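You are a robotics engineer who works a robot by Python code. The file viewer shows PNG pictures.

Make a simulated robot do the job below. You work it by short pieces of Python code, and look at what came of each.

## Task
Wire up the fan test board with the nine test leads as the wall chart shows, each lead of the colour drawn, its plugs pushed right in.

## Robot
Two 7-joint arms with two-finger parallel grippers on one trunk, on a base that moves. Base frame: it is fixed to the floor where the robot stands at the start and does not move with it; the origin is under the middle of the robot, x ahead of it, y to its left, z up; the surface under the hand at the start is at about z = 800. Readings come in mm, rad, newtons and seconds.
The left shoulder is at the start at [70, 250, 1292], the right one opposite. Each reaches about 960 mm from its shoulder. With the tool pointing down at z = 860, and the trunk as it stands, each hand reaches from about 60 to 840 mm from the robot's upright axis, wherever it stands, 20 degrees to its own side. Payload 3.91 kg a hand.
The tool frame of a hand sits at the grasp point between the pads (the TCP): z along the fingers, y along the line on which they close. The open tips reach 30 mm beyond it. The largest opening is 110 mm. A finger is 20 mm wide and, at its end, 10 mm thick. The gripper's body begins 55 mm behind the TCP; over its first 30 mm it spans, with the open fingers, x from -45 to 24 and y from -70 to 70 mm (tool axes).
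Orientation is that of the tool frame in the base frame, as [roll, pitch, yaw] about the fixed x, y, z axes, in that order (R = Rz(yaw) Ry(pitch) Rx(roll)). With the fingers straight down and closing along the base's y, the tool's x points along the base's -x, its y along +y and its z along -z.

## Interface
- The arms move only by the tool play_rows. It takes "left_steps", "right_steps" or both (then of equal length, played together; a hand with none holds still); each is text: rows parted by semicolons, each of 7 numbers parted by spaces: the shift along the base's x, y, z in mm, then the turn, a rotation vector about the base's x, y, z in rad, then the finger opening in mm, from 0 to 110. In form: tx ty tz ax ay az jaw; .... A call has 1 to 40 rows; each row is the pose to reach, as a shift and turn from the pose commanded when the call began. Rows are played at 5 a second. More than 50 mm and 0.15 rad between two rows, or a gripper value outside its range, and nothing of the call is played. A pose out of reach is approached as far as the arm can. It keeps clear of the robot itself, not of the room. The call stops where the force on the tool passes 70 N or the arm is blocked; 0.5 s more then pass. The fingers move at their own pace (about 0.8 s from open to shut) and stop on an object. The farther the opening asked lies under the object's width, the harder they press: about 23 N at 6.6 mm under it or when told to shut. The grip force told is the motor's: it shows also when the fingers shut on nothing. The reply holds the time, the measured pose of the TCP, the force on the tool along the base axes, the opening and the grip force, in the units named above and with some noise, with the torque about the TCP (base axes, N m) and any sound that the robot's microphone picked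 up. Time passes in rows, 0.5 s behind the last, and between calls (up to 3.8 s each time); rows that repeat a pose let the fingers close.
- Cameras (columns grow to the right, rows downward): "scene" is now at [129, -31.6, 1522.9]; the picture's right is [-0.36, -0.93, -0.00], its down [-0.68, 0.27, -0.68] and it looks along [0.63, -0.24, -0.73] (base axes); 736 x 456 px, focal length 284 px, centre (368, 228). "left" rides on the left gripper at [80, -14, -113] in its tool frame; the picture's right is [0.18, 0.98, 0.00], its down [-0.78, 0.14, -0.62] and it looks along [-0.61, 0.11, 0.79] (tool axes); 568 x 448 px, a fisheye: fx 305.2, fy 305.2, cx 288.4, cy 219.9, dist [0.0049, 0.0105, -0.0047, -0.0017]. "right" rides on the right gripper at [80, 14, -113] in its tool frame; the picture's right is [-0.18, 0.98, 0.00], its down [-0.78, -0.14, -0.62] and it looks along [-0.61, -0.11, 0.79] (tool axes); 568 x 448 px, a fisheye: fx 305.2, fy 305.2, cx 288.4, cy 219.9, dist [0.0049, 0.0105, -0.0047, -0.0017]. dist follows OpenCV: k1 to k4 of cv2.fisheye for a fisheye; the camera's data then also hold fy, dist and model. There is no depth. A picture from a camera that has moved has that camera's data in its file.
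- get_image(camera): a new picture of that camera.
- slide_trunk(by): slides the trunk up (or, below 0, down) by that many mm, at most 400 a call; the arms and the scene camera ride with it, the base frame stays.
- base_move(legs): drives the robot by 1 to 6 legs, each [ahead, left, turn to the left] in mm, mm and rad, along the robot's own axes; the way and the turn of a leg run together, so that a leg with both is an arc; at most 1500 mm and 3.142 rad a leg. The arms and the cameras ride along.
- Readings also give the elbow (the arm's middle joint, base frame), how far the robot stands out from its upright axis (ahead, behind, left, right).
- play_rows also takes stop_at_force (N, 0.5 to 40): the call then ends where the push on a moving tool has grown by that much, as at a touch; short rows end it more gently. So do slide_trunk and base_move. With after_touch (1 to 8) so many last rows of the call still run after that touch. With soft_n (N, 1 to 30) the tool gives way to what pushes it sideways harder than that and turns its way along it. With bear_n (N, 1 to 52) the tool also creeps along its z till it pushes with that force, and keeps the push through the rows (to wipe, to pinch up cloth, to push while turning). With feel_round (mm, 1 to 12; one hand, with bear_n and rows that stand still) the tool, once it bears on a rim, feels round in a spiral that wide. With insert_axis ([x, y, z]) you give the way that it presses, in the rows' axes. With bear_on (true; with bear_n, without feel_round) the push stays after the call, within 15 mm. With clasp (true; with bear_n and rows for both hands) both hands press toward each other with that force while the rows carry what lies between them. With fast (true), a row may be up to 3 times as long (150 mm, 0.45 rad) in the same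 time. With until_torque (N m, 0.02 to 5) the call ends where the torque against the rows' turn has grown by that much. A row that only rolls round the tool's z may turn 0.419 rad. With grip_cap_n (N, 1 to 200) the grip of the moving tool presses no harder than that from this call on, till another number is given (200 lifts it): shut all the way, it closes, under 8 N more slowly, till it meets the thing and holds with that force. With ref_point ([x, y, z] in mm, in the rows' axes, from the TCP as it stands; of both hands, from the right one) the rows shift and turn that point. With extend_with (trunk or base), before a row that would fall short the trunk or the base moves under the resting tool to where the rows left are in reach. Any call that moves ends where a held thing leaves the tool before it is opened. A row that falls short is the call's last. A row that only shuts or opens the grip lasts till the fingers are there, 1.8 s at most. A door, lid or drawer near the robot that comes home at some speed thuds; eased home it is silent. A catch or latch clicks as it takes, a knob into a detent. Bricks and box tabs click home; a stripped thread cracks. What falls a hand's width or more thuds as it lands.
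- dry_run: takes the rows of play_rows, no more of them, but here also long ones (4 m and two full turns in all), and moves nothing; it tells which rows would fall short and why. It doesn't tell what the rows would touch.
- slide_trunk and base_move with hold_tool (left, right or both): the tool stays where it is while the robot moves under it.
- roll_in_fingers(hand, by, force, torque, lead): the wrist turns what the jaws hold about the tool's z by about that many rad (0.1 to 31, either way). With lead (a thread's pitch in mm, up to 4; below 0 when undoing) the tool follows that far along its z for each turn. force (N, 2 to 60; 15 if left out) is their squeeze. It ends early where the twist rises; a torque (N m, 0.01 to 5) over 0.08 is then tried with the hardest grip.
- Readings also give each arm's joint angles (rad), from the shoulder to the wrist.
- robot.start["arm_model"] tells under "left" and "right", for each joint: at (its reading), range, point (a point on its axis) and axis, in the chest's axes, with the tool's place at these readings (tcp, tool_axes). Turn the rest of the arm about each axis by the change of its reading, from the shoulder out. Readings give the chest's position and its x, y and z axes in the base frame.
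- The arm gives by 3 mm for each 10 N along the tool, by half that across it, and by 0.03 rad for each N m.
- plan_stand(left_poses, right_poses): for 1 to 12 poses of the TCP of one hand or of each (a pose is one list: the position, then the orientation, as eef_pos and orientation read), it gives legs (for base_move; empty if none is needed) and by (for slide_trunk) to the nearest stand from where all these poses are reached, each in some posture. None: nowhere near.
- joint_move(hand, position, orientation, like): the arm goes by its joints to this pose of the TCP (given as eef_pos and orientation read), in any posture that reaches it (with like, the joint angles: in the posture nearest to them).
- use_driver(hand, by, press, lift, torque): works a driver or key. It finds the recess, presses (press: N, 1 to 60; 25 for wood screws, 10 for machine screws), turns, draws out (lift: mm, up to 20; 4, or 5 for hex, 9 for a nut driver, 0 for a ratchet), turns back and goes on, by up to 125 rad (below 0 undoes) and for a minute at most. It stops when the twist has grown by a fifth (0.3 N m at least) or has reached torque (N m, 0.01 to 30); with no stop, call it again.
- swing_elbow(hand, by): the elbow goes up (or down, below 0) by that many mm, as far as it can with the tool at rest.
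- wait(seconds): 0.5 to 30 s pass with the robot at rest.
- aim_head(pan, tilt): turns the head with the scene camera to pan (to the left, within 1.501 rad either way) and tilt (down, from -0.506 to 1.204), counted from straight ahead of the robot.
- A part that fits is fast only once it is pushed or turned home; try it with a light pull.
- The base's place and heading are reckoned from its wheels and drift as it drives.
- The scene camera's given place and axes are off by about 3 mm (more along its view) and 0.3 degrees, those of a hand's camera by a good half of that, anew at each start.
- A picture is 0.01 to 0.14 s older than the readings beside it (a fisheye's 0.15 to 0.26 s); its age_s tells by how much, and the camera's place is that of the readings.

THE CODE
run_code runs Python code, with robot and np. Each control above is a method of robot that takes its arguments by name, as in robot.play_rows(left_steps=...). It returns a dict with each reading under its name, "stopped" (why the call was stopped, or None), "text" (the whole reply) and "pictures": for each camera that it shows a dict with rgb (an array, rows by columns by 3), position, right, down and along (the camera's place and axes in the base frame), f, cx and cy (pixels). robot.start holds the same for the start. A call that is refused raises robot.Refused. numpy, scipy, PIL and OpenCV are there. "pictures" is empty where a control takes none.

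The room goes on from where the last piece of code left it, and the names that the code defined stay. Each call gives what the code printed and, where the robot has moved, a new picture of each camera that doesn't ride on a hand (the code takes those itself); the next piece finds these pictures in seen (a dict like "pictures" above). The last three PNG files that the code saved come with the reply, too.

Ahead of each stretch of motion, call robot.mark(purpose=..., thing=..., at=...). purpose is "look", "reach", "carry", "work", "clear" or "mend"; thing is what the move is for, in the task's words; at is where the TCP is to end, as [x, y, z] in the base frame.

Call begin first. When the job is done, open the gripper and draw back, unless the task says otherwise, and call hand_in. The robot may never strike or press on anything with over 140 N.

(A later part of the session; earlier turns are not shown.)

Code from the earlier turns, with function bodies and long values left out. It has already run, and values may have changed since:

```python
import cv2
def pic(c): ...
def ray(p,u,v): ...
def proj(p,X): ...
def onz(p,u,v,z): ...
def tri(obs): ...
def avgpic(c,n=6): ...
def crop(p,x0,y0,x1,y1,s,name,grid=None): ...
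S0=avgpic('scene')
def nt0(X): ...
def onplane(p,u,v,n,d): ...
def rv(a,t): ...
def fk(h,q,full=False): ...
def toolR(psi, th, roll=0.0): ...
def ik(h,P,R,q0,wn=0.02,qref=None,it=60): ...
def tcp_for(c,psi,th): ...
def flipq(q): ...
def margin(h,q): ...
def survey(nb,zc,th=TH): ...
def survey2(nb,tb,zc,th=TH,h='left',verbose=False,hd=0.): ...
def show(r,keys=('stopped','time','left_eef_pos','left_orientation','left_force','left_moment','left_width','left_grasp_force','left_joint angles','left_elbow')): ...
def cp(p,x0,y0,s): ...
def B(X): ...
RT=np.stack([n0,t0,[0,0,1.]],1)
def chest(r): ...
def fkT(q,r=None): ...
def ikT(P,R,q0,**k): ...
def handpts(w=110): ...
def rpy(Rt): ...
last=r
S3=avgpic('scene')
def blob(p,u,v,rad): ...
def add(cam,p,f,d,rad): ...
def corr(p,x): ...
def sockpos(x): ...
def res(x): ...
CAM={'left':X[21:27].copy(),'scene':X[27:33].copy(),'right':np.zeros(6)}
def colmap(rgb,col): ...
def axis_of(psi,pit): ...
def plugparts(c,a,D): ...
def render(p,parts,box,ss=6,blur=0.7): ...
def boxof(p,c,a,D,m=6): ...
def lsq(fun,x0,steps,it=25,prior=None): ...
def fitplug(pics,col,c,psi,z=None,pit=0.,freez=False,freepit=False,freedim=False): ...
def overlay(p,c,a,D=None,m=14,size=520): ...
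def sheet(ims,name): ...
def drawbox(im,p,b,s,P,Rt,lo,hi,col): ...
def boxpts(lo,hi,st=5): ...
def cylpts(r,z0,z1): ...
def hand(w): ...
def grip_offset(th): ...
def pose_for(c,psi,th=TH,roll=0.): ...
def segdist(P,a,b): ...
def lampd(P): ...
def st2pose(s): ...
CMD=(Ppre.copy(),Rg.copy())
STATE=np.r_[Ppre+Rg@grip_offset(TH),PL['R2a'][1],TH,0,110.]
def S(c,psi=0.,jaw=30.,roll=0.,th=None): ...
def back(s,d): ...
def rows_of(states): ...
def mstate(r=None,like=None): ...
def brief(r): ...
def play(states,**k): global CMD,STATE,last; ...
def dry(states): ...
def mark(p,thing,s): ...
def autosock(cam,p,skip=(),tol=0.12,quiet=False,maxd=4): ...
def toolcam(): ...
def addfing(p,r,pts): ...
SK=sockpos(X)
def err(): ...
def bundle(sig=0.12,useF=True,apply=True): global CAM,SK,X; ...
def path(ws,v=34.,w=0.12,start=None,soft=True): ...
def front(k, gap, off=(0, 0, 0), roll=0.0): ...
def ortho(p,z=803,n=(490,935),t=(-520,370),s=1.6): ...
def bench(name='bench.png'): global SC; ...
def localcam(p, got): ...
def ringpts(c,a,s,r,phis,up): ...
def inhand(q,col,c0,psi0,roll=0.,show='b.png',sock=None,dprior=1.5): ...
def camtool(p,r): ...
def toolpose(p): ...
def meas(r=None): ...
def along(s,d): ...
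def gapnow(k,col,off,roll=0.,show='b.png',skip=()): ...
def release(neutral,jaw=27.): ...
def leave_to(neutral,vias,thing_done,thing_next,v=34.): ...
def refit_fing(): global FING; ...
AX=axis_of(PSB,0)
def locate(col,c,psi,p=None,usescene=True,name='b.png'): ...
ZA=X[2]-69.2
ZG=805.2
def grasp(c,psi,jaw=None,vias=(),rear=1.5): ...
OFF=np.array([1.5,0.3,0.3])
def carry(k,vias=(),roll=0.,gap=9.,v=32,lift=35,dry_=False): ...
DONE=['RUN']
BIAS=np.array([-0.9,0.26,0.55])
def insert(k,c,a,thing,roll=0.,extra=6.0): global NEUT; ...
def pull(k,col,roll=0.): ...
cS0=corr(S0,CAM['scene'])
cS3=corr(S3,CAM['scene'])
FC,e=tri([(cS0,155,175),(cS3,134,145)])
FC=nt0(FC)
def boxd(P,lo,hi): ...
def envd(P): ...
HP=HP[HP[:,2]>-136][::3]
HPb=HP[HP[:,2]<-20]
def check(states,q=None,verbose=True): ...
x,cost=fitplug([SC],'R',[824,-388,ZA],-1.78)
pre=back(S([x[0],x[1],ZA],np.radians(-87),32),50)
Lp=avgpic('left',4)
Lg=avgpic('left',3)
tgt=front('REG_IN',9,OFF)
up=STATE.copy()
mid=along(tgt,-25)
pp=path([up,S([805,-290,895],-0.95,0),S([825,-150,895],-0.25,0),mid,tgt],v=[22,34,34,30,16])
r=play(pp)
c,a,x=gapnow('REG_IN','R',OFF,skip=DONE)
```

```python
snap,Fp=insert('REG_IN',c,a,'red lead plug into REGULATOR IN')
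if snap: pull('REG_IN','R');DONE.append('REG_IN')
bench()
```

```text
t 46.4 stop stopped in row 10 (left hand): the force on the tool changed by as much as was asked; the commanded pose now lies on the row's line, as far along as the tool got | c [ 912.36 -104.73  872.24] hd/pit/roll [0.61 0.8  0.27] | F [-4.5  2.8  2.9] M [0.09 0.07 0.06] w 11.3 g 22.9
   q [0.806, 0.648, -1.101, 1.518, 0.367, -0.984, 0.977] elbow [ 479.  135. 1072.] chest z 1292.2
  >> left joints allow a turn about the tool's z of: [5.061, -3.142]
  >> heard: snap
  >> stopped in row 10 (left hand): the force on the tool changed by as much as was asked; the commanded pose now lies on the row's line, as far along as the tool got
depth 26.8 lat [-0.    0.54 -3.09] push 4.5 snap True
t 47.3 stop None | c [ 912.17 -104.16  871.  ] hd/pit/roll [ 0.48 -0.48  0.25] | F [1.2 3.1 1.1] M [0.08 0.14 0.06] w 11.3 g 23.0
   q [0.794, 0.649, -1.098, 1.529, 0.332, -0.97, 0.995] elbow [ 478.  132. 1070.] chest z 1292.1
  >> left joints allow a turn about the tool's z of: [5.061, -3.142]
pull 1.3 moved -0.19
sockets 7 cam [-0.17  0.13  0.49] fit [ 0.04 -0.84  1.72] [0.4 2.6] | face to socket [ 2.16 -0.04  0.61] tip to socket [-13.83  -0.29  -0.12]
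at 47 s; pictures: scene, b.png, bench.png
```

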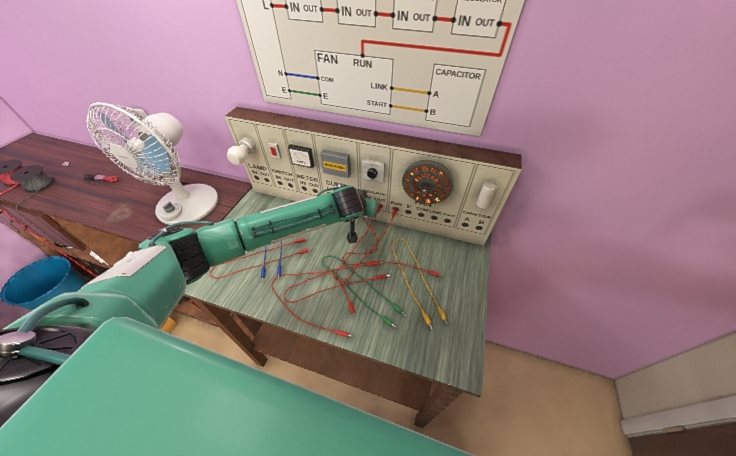

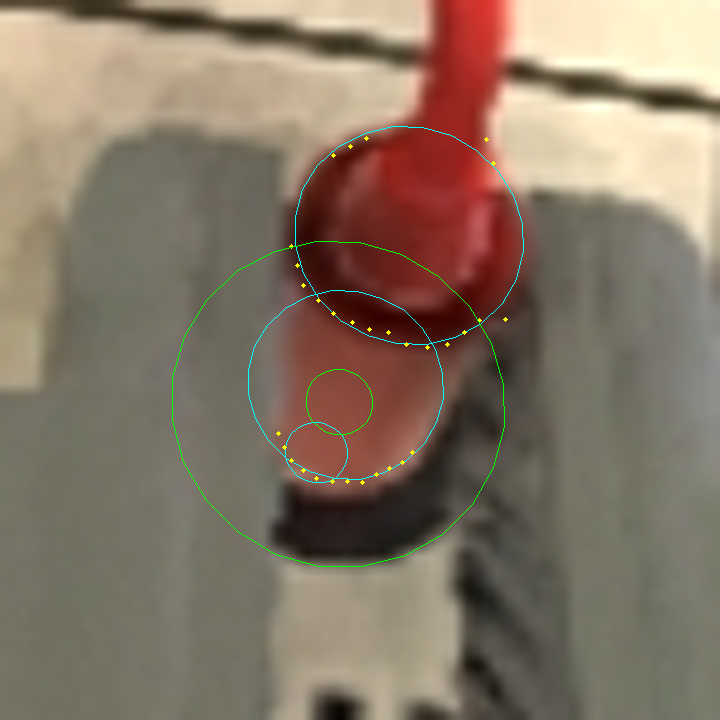

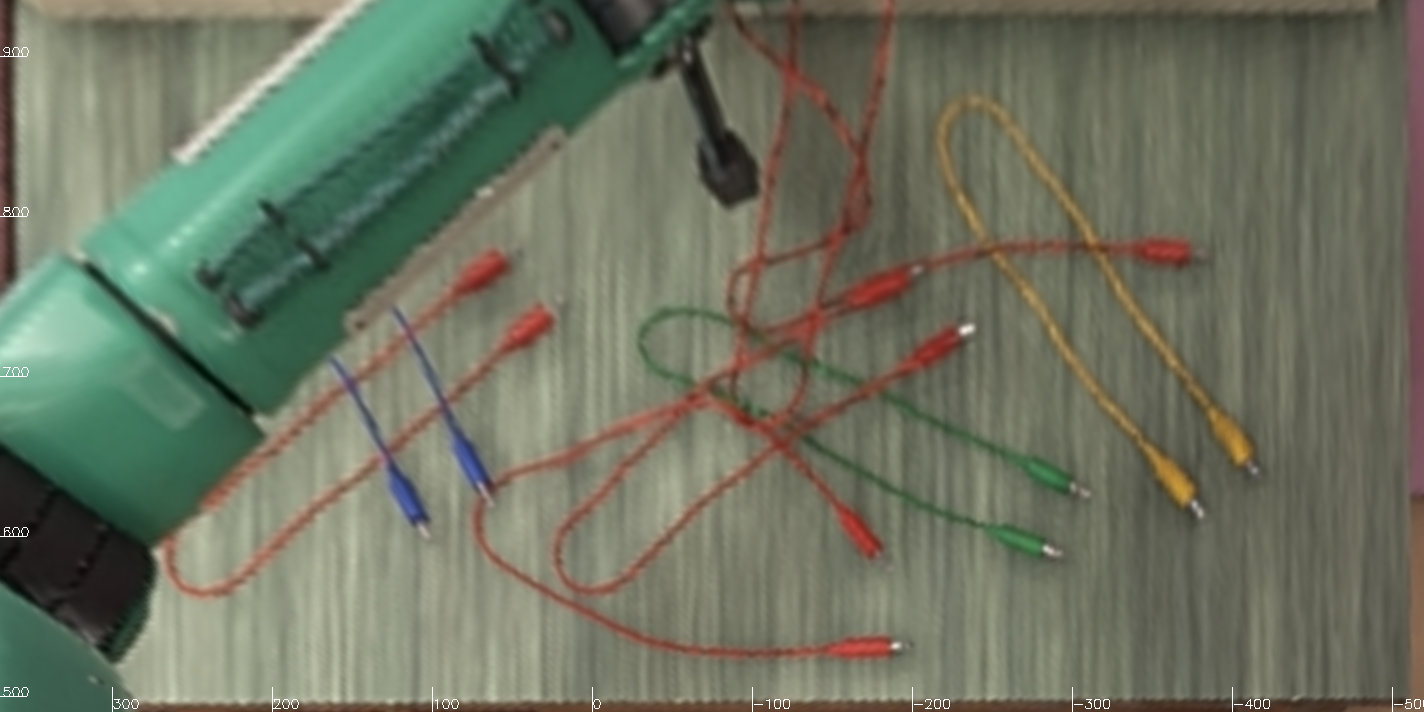

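```python
m0=mstate()[:3]
r=play([along(STATE,-1.6)]*2);Fp=(RT.T@np.array(r['left_force']))@AX;mv=(mstate()[:3]-m0)@AX;print(Fp,mv)
assert Fp>2.5 and mv>-0.7
NEUT=along(STATE,0.43*Fp)
x,cost=fitplug([SC],'R',[778,-358,ZA],-1.6);print(x[:3],np.degrees(x[2]),cost)
pre=back(S([x[0],x[1],ZA],x[2],30),52)
pp=leave_to(NEUT,[S([835,-190,915],-0.55,30),S([790,-285,890],-1.3,30),pre],'','');check(pp)
mark('reach','red lead, second plug (for METER OUT)',pre)
r=play(pp);print('cmd',STATE[:3],np.degrees(STATE[3]));bench()
Lp=avgpic('left',4);crop(Lp,0,0,568,300,2,'a.png')
c,psi=locate('R',x[:2],x[2],Lp)
```

```text
t 47.8 stop None | c [ 912.04 -103.84  870.58] hd/pit/roll [ 0.57 -0.66  0.18] | F [2.8 3.3 2. ] M [0.09 0.05 0.12] w 11.3 g 22.8
   q [0.792, 0.651, -1.096, 1.531, 0.325, -0.97, 1.0] elbow [ 473.  134. 1068.] chest z 1292.7
  >> left joints allow a turn about the tool's z of: [5.061, -3.142]
2.8666813349858398 -0.1341914710565452
[ 777.835 -359.092   -1.625] -93.1294843411224 0.05812311906066158
clear {'board': (45, 'hand', 0), 'wall': (117, 'hand', 0), 'table': (65, 'hand', 22), 'parts': (26, 'hand', 1), 'stator': (50, 'wrist', 22), 'lamp': (277, 'fore', 17), 'deskfan': (252, 'upper', 13)} 
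  joint margin 0.74 j4 err 0.0 q end [ 0.953  0.5   -1.349  1.325  1.78  -0.889 -1.13 ] elbow [ 531.   83. 1087.]
t 53.7 stop None | c [ 780.3  -321.96  839.79] hd/pit/roll [-93.34  -0.64  -0.36] | F [ 1.   0.4 -0.4] M [ 0.01  0.   -0.01] w 30.4 g 0.0
   q [0.967, 0.511, -1.379, 1.328, 1.826, -0.869, -1.155] elbow [ 532.   86. 1092.] chest z 1292.6
  >> left joints allow a turn about the tool's z of: [1.745, -4.712]
cmd [ 779.842 -322.377  841.829] -93.12948434112239
hand cam [ 775.742 -360.539] -95.5 0.016
scene    [ 777.836 -358.677] -93.3 0.039
at 54 s; pictures: scene, bench.png, a.png, b.png
```

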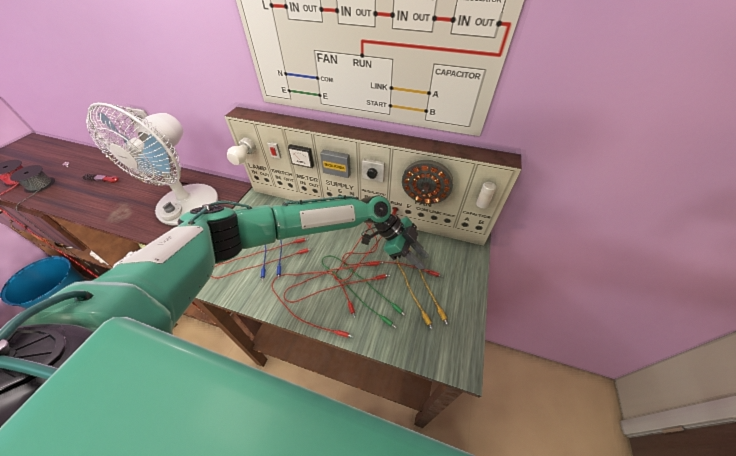

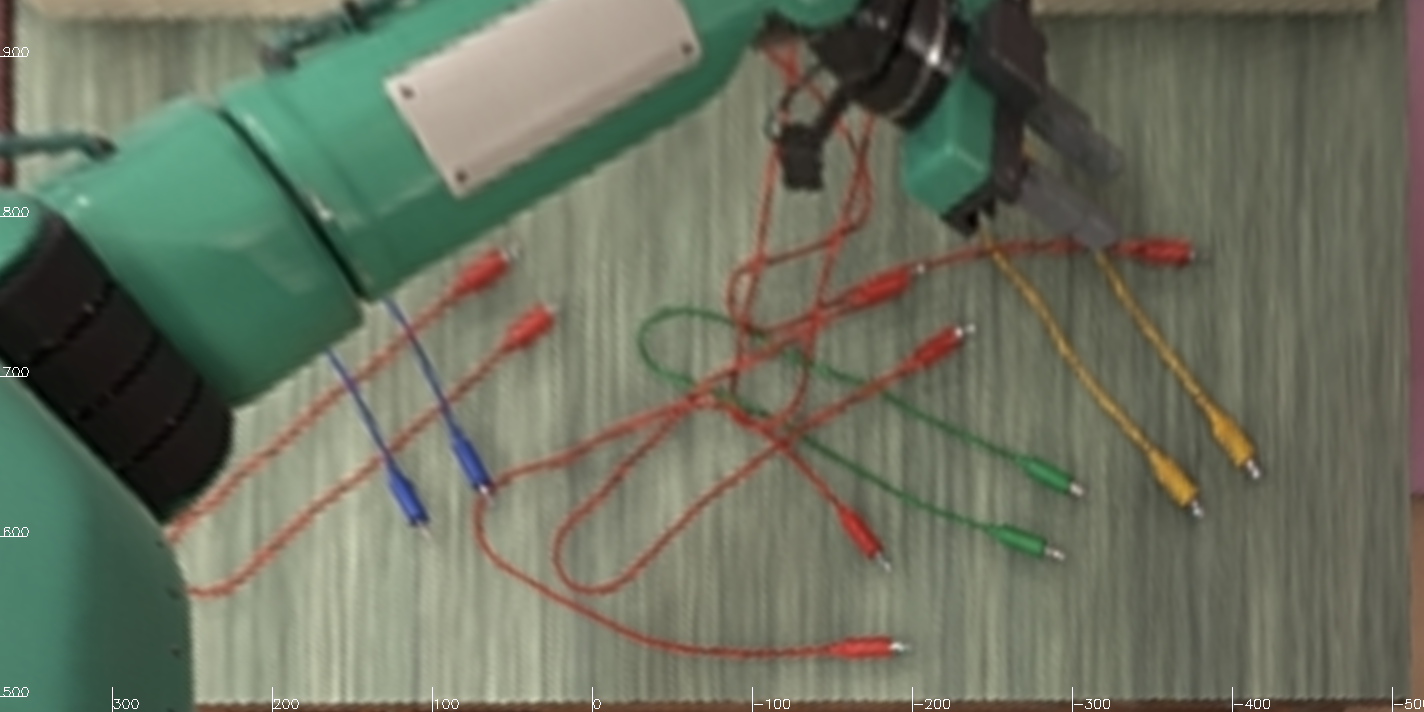

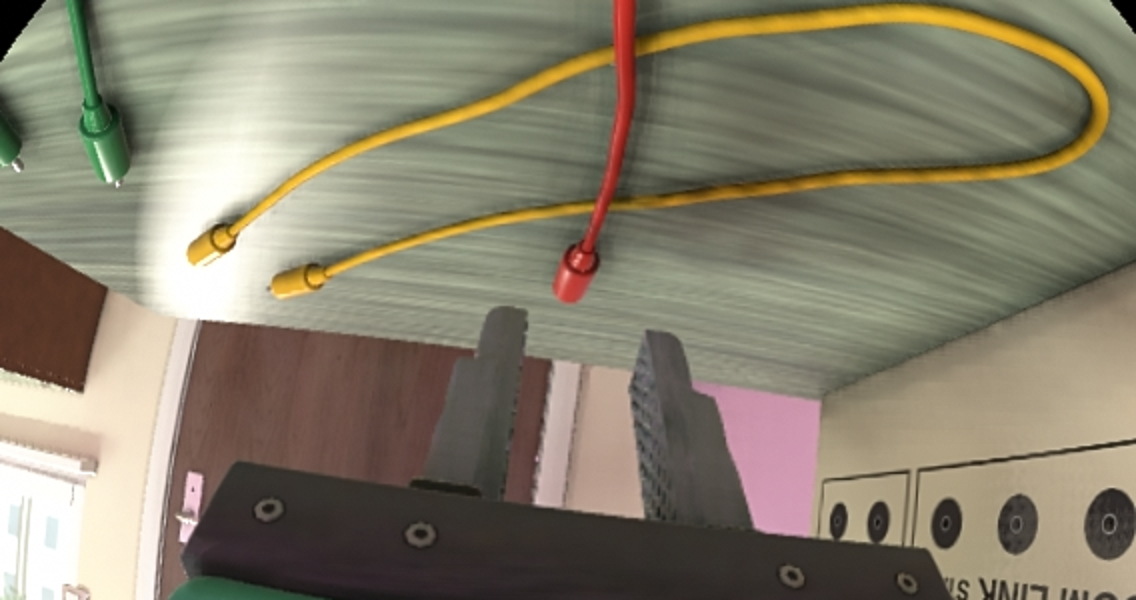

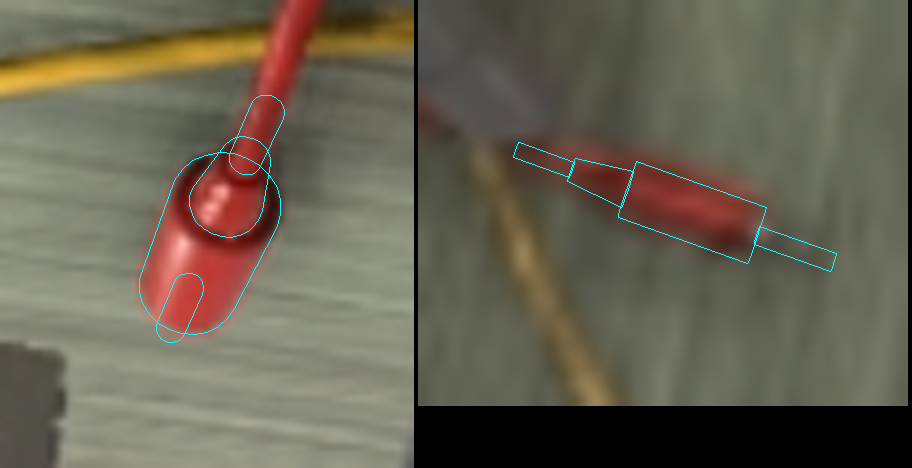

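```python
def resync():
    global CMD,STATE
    CMD=meas();m=mstate();STATE=np.r_[m[:4],STATE[4],m[5],STATE[6]]
resync()
def play(states,**k):
    global CMD,STATE,last
    assert len(states)<=40,len(states)
    prev=STATE.copy()
    r=robot.play_rows(left_steps=rows_of(states),**k);last=r
    if r['stopped']:
        import re
        mm=re.search(r'row (\d+)',r['stopped']);i=int(mm.group(1))-1 if mm else len(states)-1
        a=np.array(states[i-1]) if i>0 else prev;b=np.array(states[i]);P,R=meas()
        Pa,Pb=st2pose(a)[0],st2pose(b)[0];d=Pb-Pa
        f=(P-Pa)@d/(d@d) if d@d>1e-6 else 1
        STATE=a+(b-a)*f;STATE[6]=b[6];CMD=st2pose(STATE)
    else:
        CMD=st2pose(states[-1]);STATE=np.array(states[-1])
    brief(r);return r
r=grasp([776.2,-359.8],np.radians(-95))
assert 10<r['left_width']<13
tgt=front('MET_OUT',9,OFF);up=STATE.copy();up[2]+=35
mid=along(tgt,-25);mid[2]+=4;mid[1]-=8
pp=path([up,S([775,-270,905],-1.1,0),S([800,-100,915],-0.35,0),S([835,35,895],-0.03,0),mid,tgt],v=[22,36,36,36,28,16]);check(pp)
mark('carry','red lead plug to METER OUT',tgt)
r=play(pp);print('cmd',STATE[:3])
c,a,x=gapnow('MET_OUT','R',OFF,skip=DONE);bench()
```

```text
t 55.4 stop None | c [ 776.02 -357.12  806.18] hd/pit/roll [-94.99  -0.02  -0.09] | F [0.  0.9 0.2] M [-0.01 -0.01  0.04] w 10.9 g 22.8
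   q [0.934, 0.41, -1.388, 1.23, 1.796, -0.855, -1.196] elbow [ 539.   48. 1072.] chest z 1292.7
  >> left joints allow a turn about the tool's z of: [1.745, -4.712]
clear {'board': (67, 'hand', 23), 'wall': (139, 'hand', 23), 'table': (36, 'hand', 0), 'parts': (48, 'hand', 24), 'stator': (44, 'wrist', 1), 'lamp': (131, 'hand', 23), 'deskfan': (232, 'fore', 24)} 
  joint margin 0.60 j4 err 0.0 q end [ 0.773  0.974 -1.1    1.499  0.615 -0.68   0.794] elbow [ 409.  228. 1128.]
t 61.1 stop None | c [887.44  81.55 874.55] hd/pit/roll [-0.06  0.04  0.13] | F [-1.3 -0.2 -0.9] M [-0.    0.01 -0.01] w 10.9 g 23.0
   q [0.798, 0.99, -1.14, 1.511, 0.614, -0.668, 0.817] elbow [ 408.  233. 1135.] chest z 1292.9
  >> left joints allow a turn about the tool's z of: [5.061, -3.84]
cmd [888.353  81.737 873.96 ]
sockets 7 cam [-0.7  -0.11  1.14] fit [ 0.24 -1.16 -0.43] [-0.2 -1. ] | face to socket [25.68  1.61  0.09] tip to socket [9.68 1.68 0.38]
at 61 s; pictures: scene, b.png, bench.png
```

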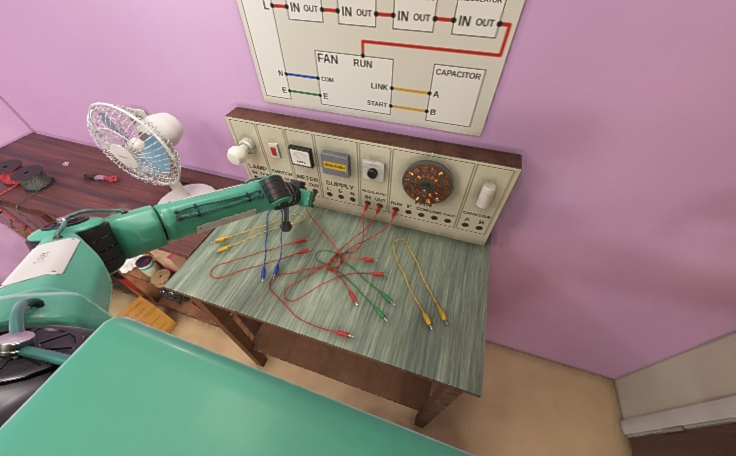

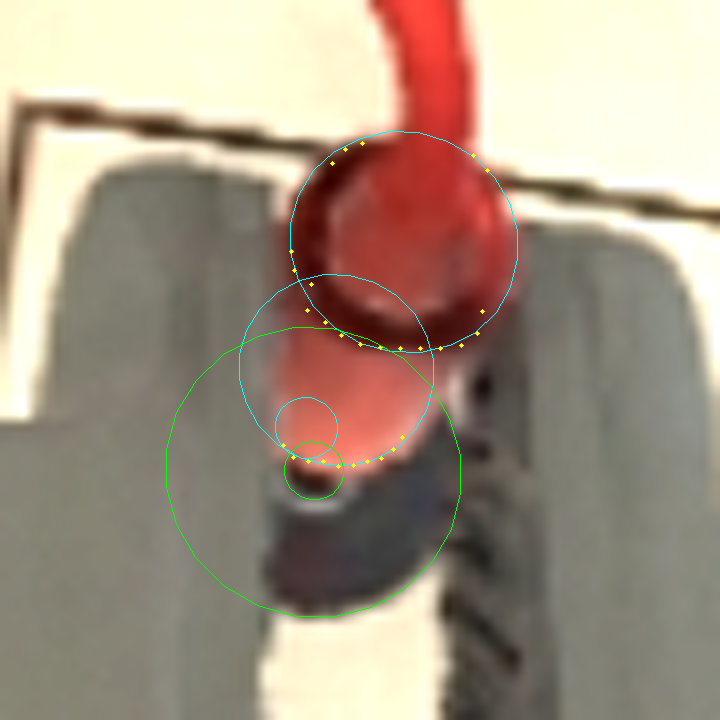

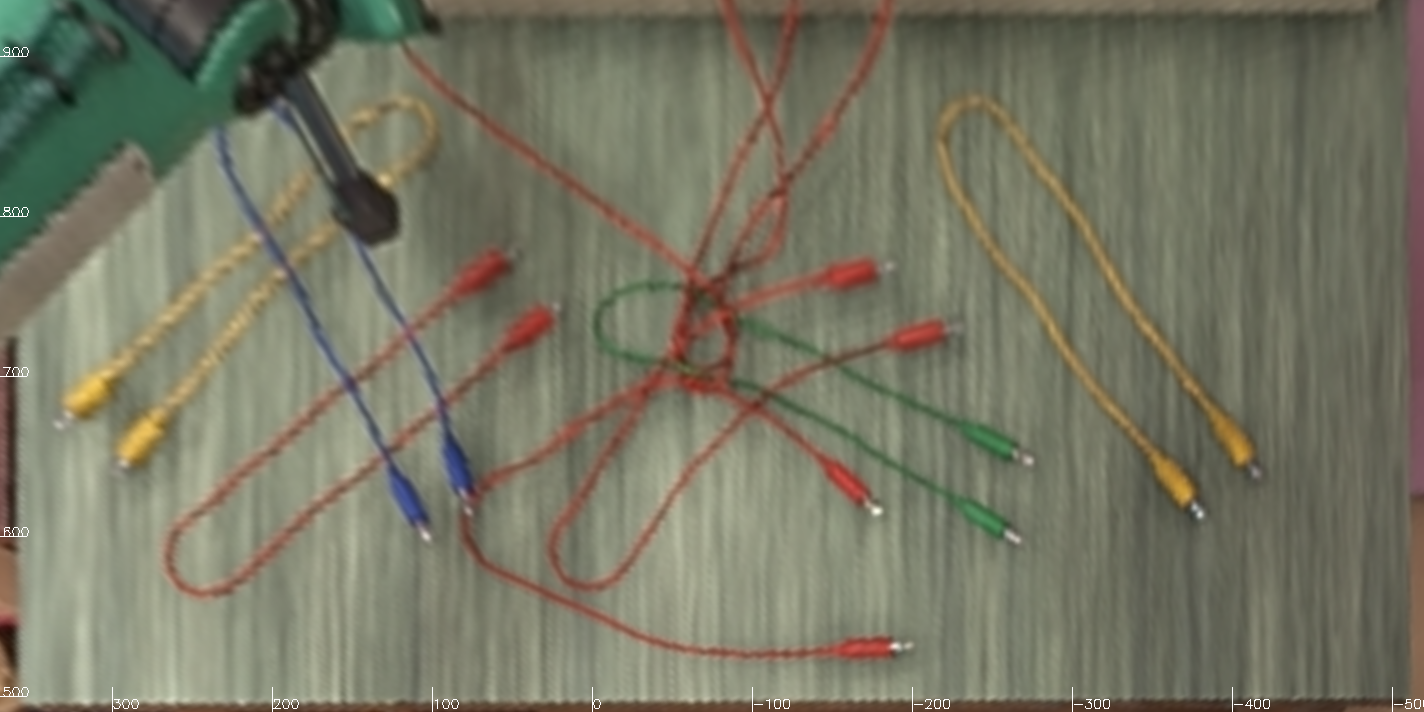

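```python
def insert(k,c,a,thing,roll=0.,extra=6.0,dd=0.):
    global NEUT
    Rr=rv([1,0,0],roll)
    d=SK[k]-(c+a*13.75);dt=SK[k]-(c+a*29.75);depth=d@AX+0.9+dd
    lat=dt-AX*(dt@AX)-Rr@np.r_[0,BIAS[1:]]
    assert np.linalg.norm(lat)<4.5 and 18<depth<36,(lat,depth)
    s=STATE.copy();s[:3]+=lat
    ds=list(np.linspace(0,depth-3,int(np.ceil((depth-3)/4.5))+1)[1:])+[depth,depth+2.5,depth+4.5,depth+extra]
    mark('work',thing,along(s,depth))
    r=play([along(s,x) for x in ds],stop_at_force=21)
    Fp=-(RT.T@np.array(r['left_force']))@AX
    snap='snap' in r['text']
    NEUT=along(STATE,-0.43*Fp) if not r['stopped'] else STATE.copy()
    print('depth',round(depth,1),'lat',lat.round(2),'push',round(Fp,1),'snap',snap)
    return snap,Fp
def pull(k,col,roll=0.):
    m0=mstate()[:3]
    r=play([along(NEUT,x) for x in(0.5,-2.2,-2.2)]);Fp=(RT.T@np.array(r['left_force']))@AX
    print('pull',round(Fp,1),'moved',((mstate()[:3]-m0)@AX).round(2))
    c,a,x=gapnow(k,col,OFF,roll,skip=DONE)
    return Fp,(SK[k]-c-a*13.75)@AX
OFF=np.array([1.5,-0.5,0.2])
snap,Fp=insert('MET_OUT',c,a,'red lead plug into METER OUT')
if snap: pull('MET_OUT','R');DONE.append('MET_OUT')
bench()
Lq=avgpic('left',4);crop(Lq,0,0,568,300,3,'a.png')
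```

```text
t 63.5 stop None | c [914.16  83.03 875.2 ] hd/pit/roll [-0.02  0.89  0.19] | F [-19.7  -0.2   1.8] M [-0.01  0.28 -0.04] w 10.9 g 23.0
   q [0.862, 0.935, -1.173, 1.408, 0.691, -0.661, 0.738] elbow [ 432.  221. 1134.] chest z 1291.5
  >> left joints allow a turn about the tool's z of: [4.887, -4.014]
  >> heard: snap
depth 26.6 lat [-0.01  1.36 -0.17] push 19.7 snap True
t 64.6 stop None | c [912.74  82.53 875.12] hd/pit/roll [ 0.06 -0.31  0.22] | F [ 7.5  0.9 -1.6] M [ 0.03 -0.12  0.05] w 10.9 g 22.6
   q [0.84, 0.946, -1.157, 1.431, 0.646, -0.651, 0.775] elbow [ 426.  220. 1136.] chest z 1292.6
  >> left joints allow a turn about the tool's z of: [5.061, -3.84]
pull 7.5 moved -1.43
sockets 8 cam [ 0.07 -0.91  0.35] fit [ 0.03  0.12 -1.33] [-0.1  0.3] | face to socket [0.59 0.1  0.2 ] tip to socket [-15.41   0.1    0.11]
at 65 s; pictures: scene, b.png, bench.png, a.png
```

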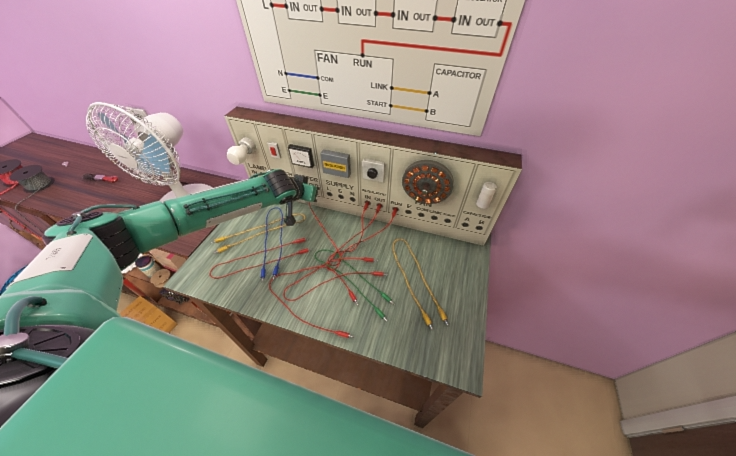

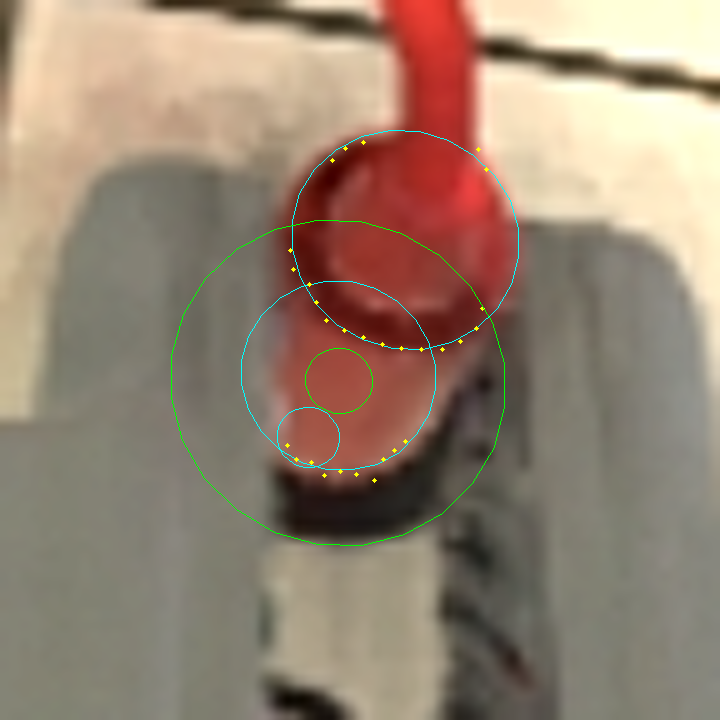

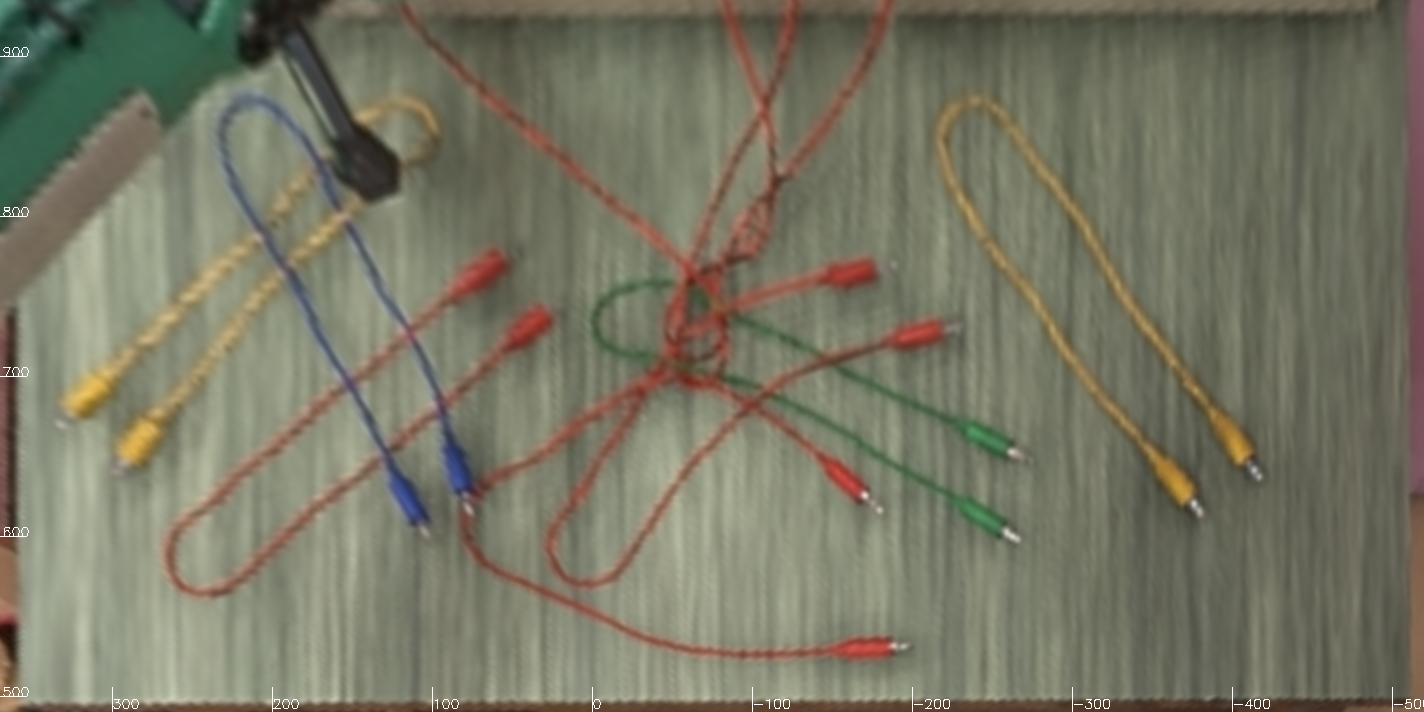

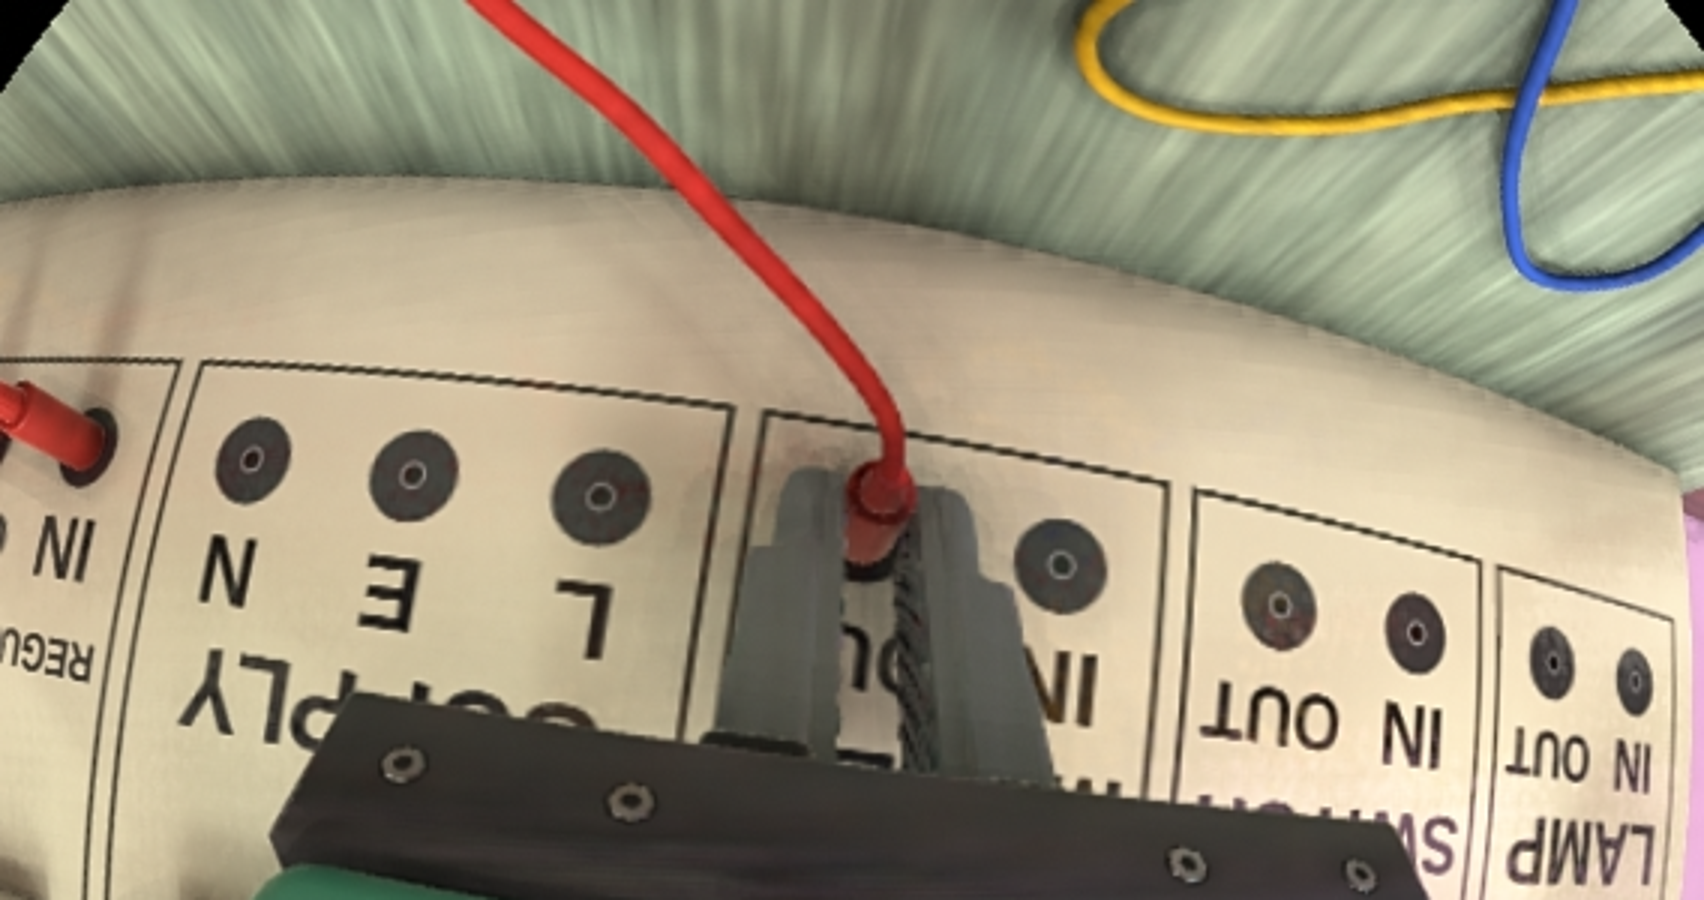

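```python
La=avgpic('left',4)
r=play([along(NEUT,x) for x in(2,5,6)]);Fp=-(RT.T@np.array(r['left_force']))@AX
Lb=avgpic('left',4)
def sockdepth(p):
    got=autosock('left',p,quiet=True,skip=DONE);q,d,mx=localcam(p,got);return nt0(q['position']),mx
print(sockdepth(La),sockdepth(Lb))
NEUT=along(STATE,-0.38*Fp)
sheet([cv2.resize(p['rgb'][140:215,255:330],None,fx=9,fy=9,interpolation=cv2.INTER_CUBIC) for p in(La,Lb)],'a.png')
```

```text
t 65.4 stop None | c [913.87  82.36 875.82] hd/pit/roll [0.07 0.47 0.25] | F [-13.9  -1.1   0.5] M [ 0.02  0.28 -0.04] w 10.9 g 23.6
   q [0.852, 0.937, -1.164, 1.415, 0.675, -0.66, 0.749] elbow [ 428.  217. 1131.] chest z 1293.1
  >> left joints allow a turn about the tool's z of: [4.887, -4.014]
(array([754.34 ,  66.625, 920.966]), np.float64(0.3114277771568368)) (array([755.044,  66.304, 923.444]), np.float64(0.3159415852454117))
at 65 s; pictures: scene, a.png
```

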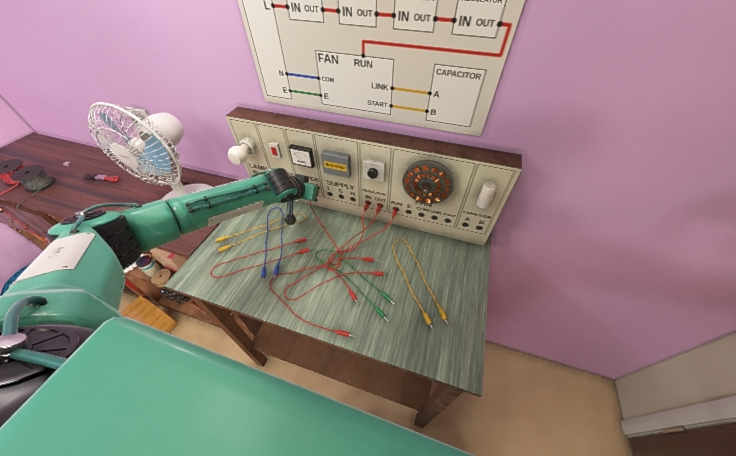

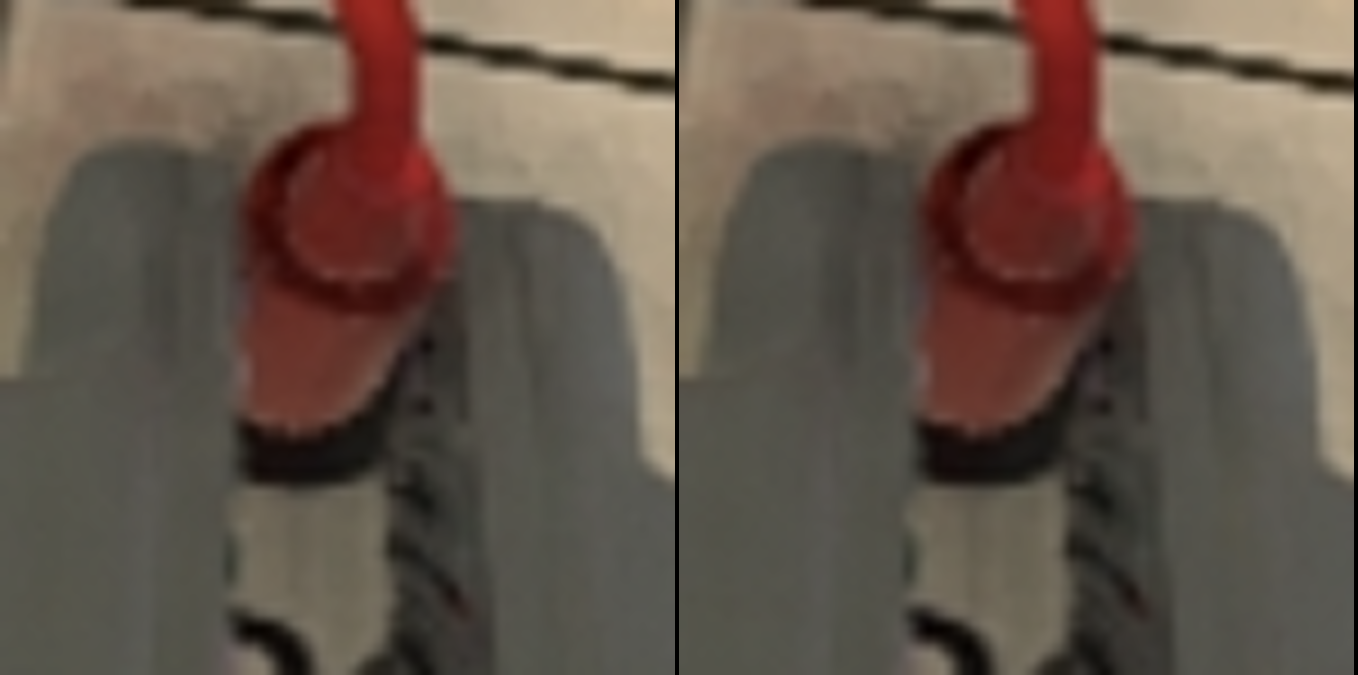

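```python
def pull(k,col,roll=0.):
    m0=mstate()[:3]
    r=play([along(NEUT,x) for x in(0.5,-1.5,-1.5)]);Fp=(RT.T@np.array(r['left_force']))@AX
    print('pull',round(Fp,1),'moved',((mstate()[:3]-m0)@AX).round(2))
    c,a,x=gapnow(k,col,OFF,roll,skip=DONE)
    return Fp,(SK[k]-c-a*13.75)@AX
def insert(k,c,a,thing,roll=0.,extra=5.5,dd=0.):
    global NEUT
    Rr=rv([1,0,0],roll)
    d=SK[k]-(c+a*13.75);dt=SK[k]-(c+a*29.75);depth=d@AX+0.5+dd
    lat=dt-AX*(dt@AX)-Rr@np.r_[0,BIAS[1:]]
    assert np.linalg.norm(lat)<4.5 and 18<depth<36,(lat,depth)
    s=STATE.copy();s[:3]+=lat
    ds=list(np.linspace(0,depth-3,int(np.ceil((depth-3)/4.5))+1)[1:])+[depth,depth+2.5,depth+4.3,depth+extra]
    mark('work',thing,along(s,depth))
    r=play([along(s,x) for x in ds],stop_at_force=22)
    Fp=-(RT.T@np.array(r['left_force']))@AX
    snap='snap' in r['text']
    NEUT=along(STATE,-0.39*Fp) if not r['stopped'] else STATE.copy()
    print('depth',round(depth,1),'lat',lat.round(2),'push',round(Fp,1),'snap',snap)
    return snap,Fp
xB=[fitplug([SC],'B',c+[ZA],np.radians(p))[0] for c,p in(([645,85],-165),([622,118],-157))]
for x in xB: print(x[:2],np.degrees(x[2]))
x=xB[0];pre=back(S([x[0],x[1],ZA],x[2],30),52)
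pp=leave_to(NEUT,[S([810,80,925],-0.7,30),S([715,90,900],-1.9,30),pre],'','');q=check(pp);dry(pp)
rel,b=release(NEUT);q=check(path([S([x[0],x[1],ZG],x[2])],start=pre),q)
```

```text
[641.49   83.933] -164.49250120910307
[622.793 114.966] -152.0982213203643
clear {'board': (37, 'wrist', 32), 'wall': (109, 'wrist', 32), 'table': (65, 'hand', 32), 'parts': (11, 'wrist', 32), 'stator': (233, 'hand', 0), 'lamp': (10, 'wrist', 25), 'deskfan': (95, 'wrist', 20)} 
  joint margin 0.11 j6 err 0.0 q end [ 1.028  0.793 -1.399  0.973  1.713 -1.893 -2.694] elbow [ 486.  180. 1144.]
34 rows: every row is in reach
clear {'board': (43, 'wrist', 0), 'wall': (115, 'wrist', 0), 'table': (28, 'hand', 4), 'parts': (17, 'wrist', 0), 'stator': (277, 'wrist', 0), 'lamp': (68, 'wrist', 0), 'deskfan': (197, 'fore', 0)} 
  joint margin 0.13 j6 err 0.0 q end [ 0.966  0.832 -1.438  1.067  1.736 -1.796 -2.658] elbow [ 467.  191. 1134.]
at 65 s; pictures: scene
```

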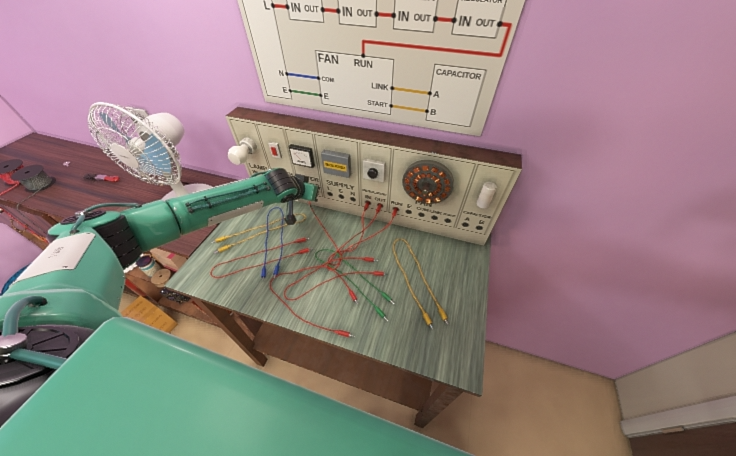

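```python
def pregrasp(c,psi,jaw=30.,d=16,h=42): return S(np.r_[c[:2],ZA+h]-axis_of(psi,0)*d,psi,jaw)
def grasp(c,psi,jaw=None,vias=(),rear=1.5):
    g=S(np.r_[c[:2],ZG]-axis_of(psi,0)*rear,psi,STATE[6] if jaw is None else jaw)
    mid=g.copy();mid[:3]+=-axis_of(psi,0)*4+[0,0,16]
    pp=path(list(vias)+[mid,g],v=[24]*(len(vias)+1)+[10],soft=False);cl=g.copy();cl[6]=0
    r=play(pp+[cl]);return r
x=xB[0];pre=pregrasp(x,x[2])
pp=leave_to(NEUT,[S([780,70,925],-0.6,30),S([670,70,895],-1.8,30),pre],'','');q=check(pp);r=dry(pp)
mark('reach','blue lead, first plug',pre)
r=play(pp);print('cmd',STATE[:3],np.degrees(STATE[3]));bench()
Lp=avgpic('left',4);crop(Lp,0,0,568,300,2,'a.png')
c,psi=locate('B',x[:2],x[2],Lp,usescene=False)
```

```text
clear {'board': (42, 'hand', 0), 'wall': (114, 'hand', 0), 'table': (70, 'hand', 33), 'parts': (23, 'hand', 1), 'stator': (233, 'hand', 0), 'lamp': (44, 'wrist', 26), 'deskfan': (121, 'wrist', 20)} 
  joint margin 0.13 j6 err 0.0 q end [ 1.008  0.851 -1.39   1.094  1.733 -1.877 -2.631] elbow [ 470.  197. 1148.]
34 rows: every row is in reach
t 72.8 stop None | c [657.18  89.8  847.05] hd/pit/roll [-164.53   -0.14    0.13] | F [ 0.  -0.3 -0.3] M [ 0.01  0.   -0.06] w 30.7 g 0.1
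   q [1.014, 0.871, -1.401, 1.119, 1.747, -1.869, -2.627] elbow [ 468.  202. 1150.] chest z 1293.0
  >> left joints allow a turn about the tool's z of: [0.349, -5.585]
cmd [656.908  88.211 847.06 ] -164.49250120910307
hand cam [640.165  86.071] -164.8 0.051
at 73 s; pictures: scene, bench.png, a.png, b.png
```

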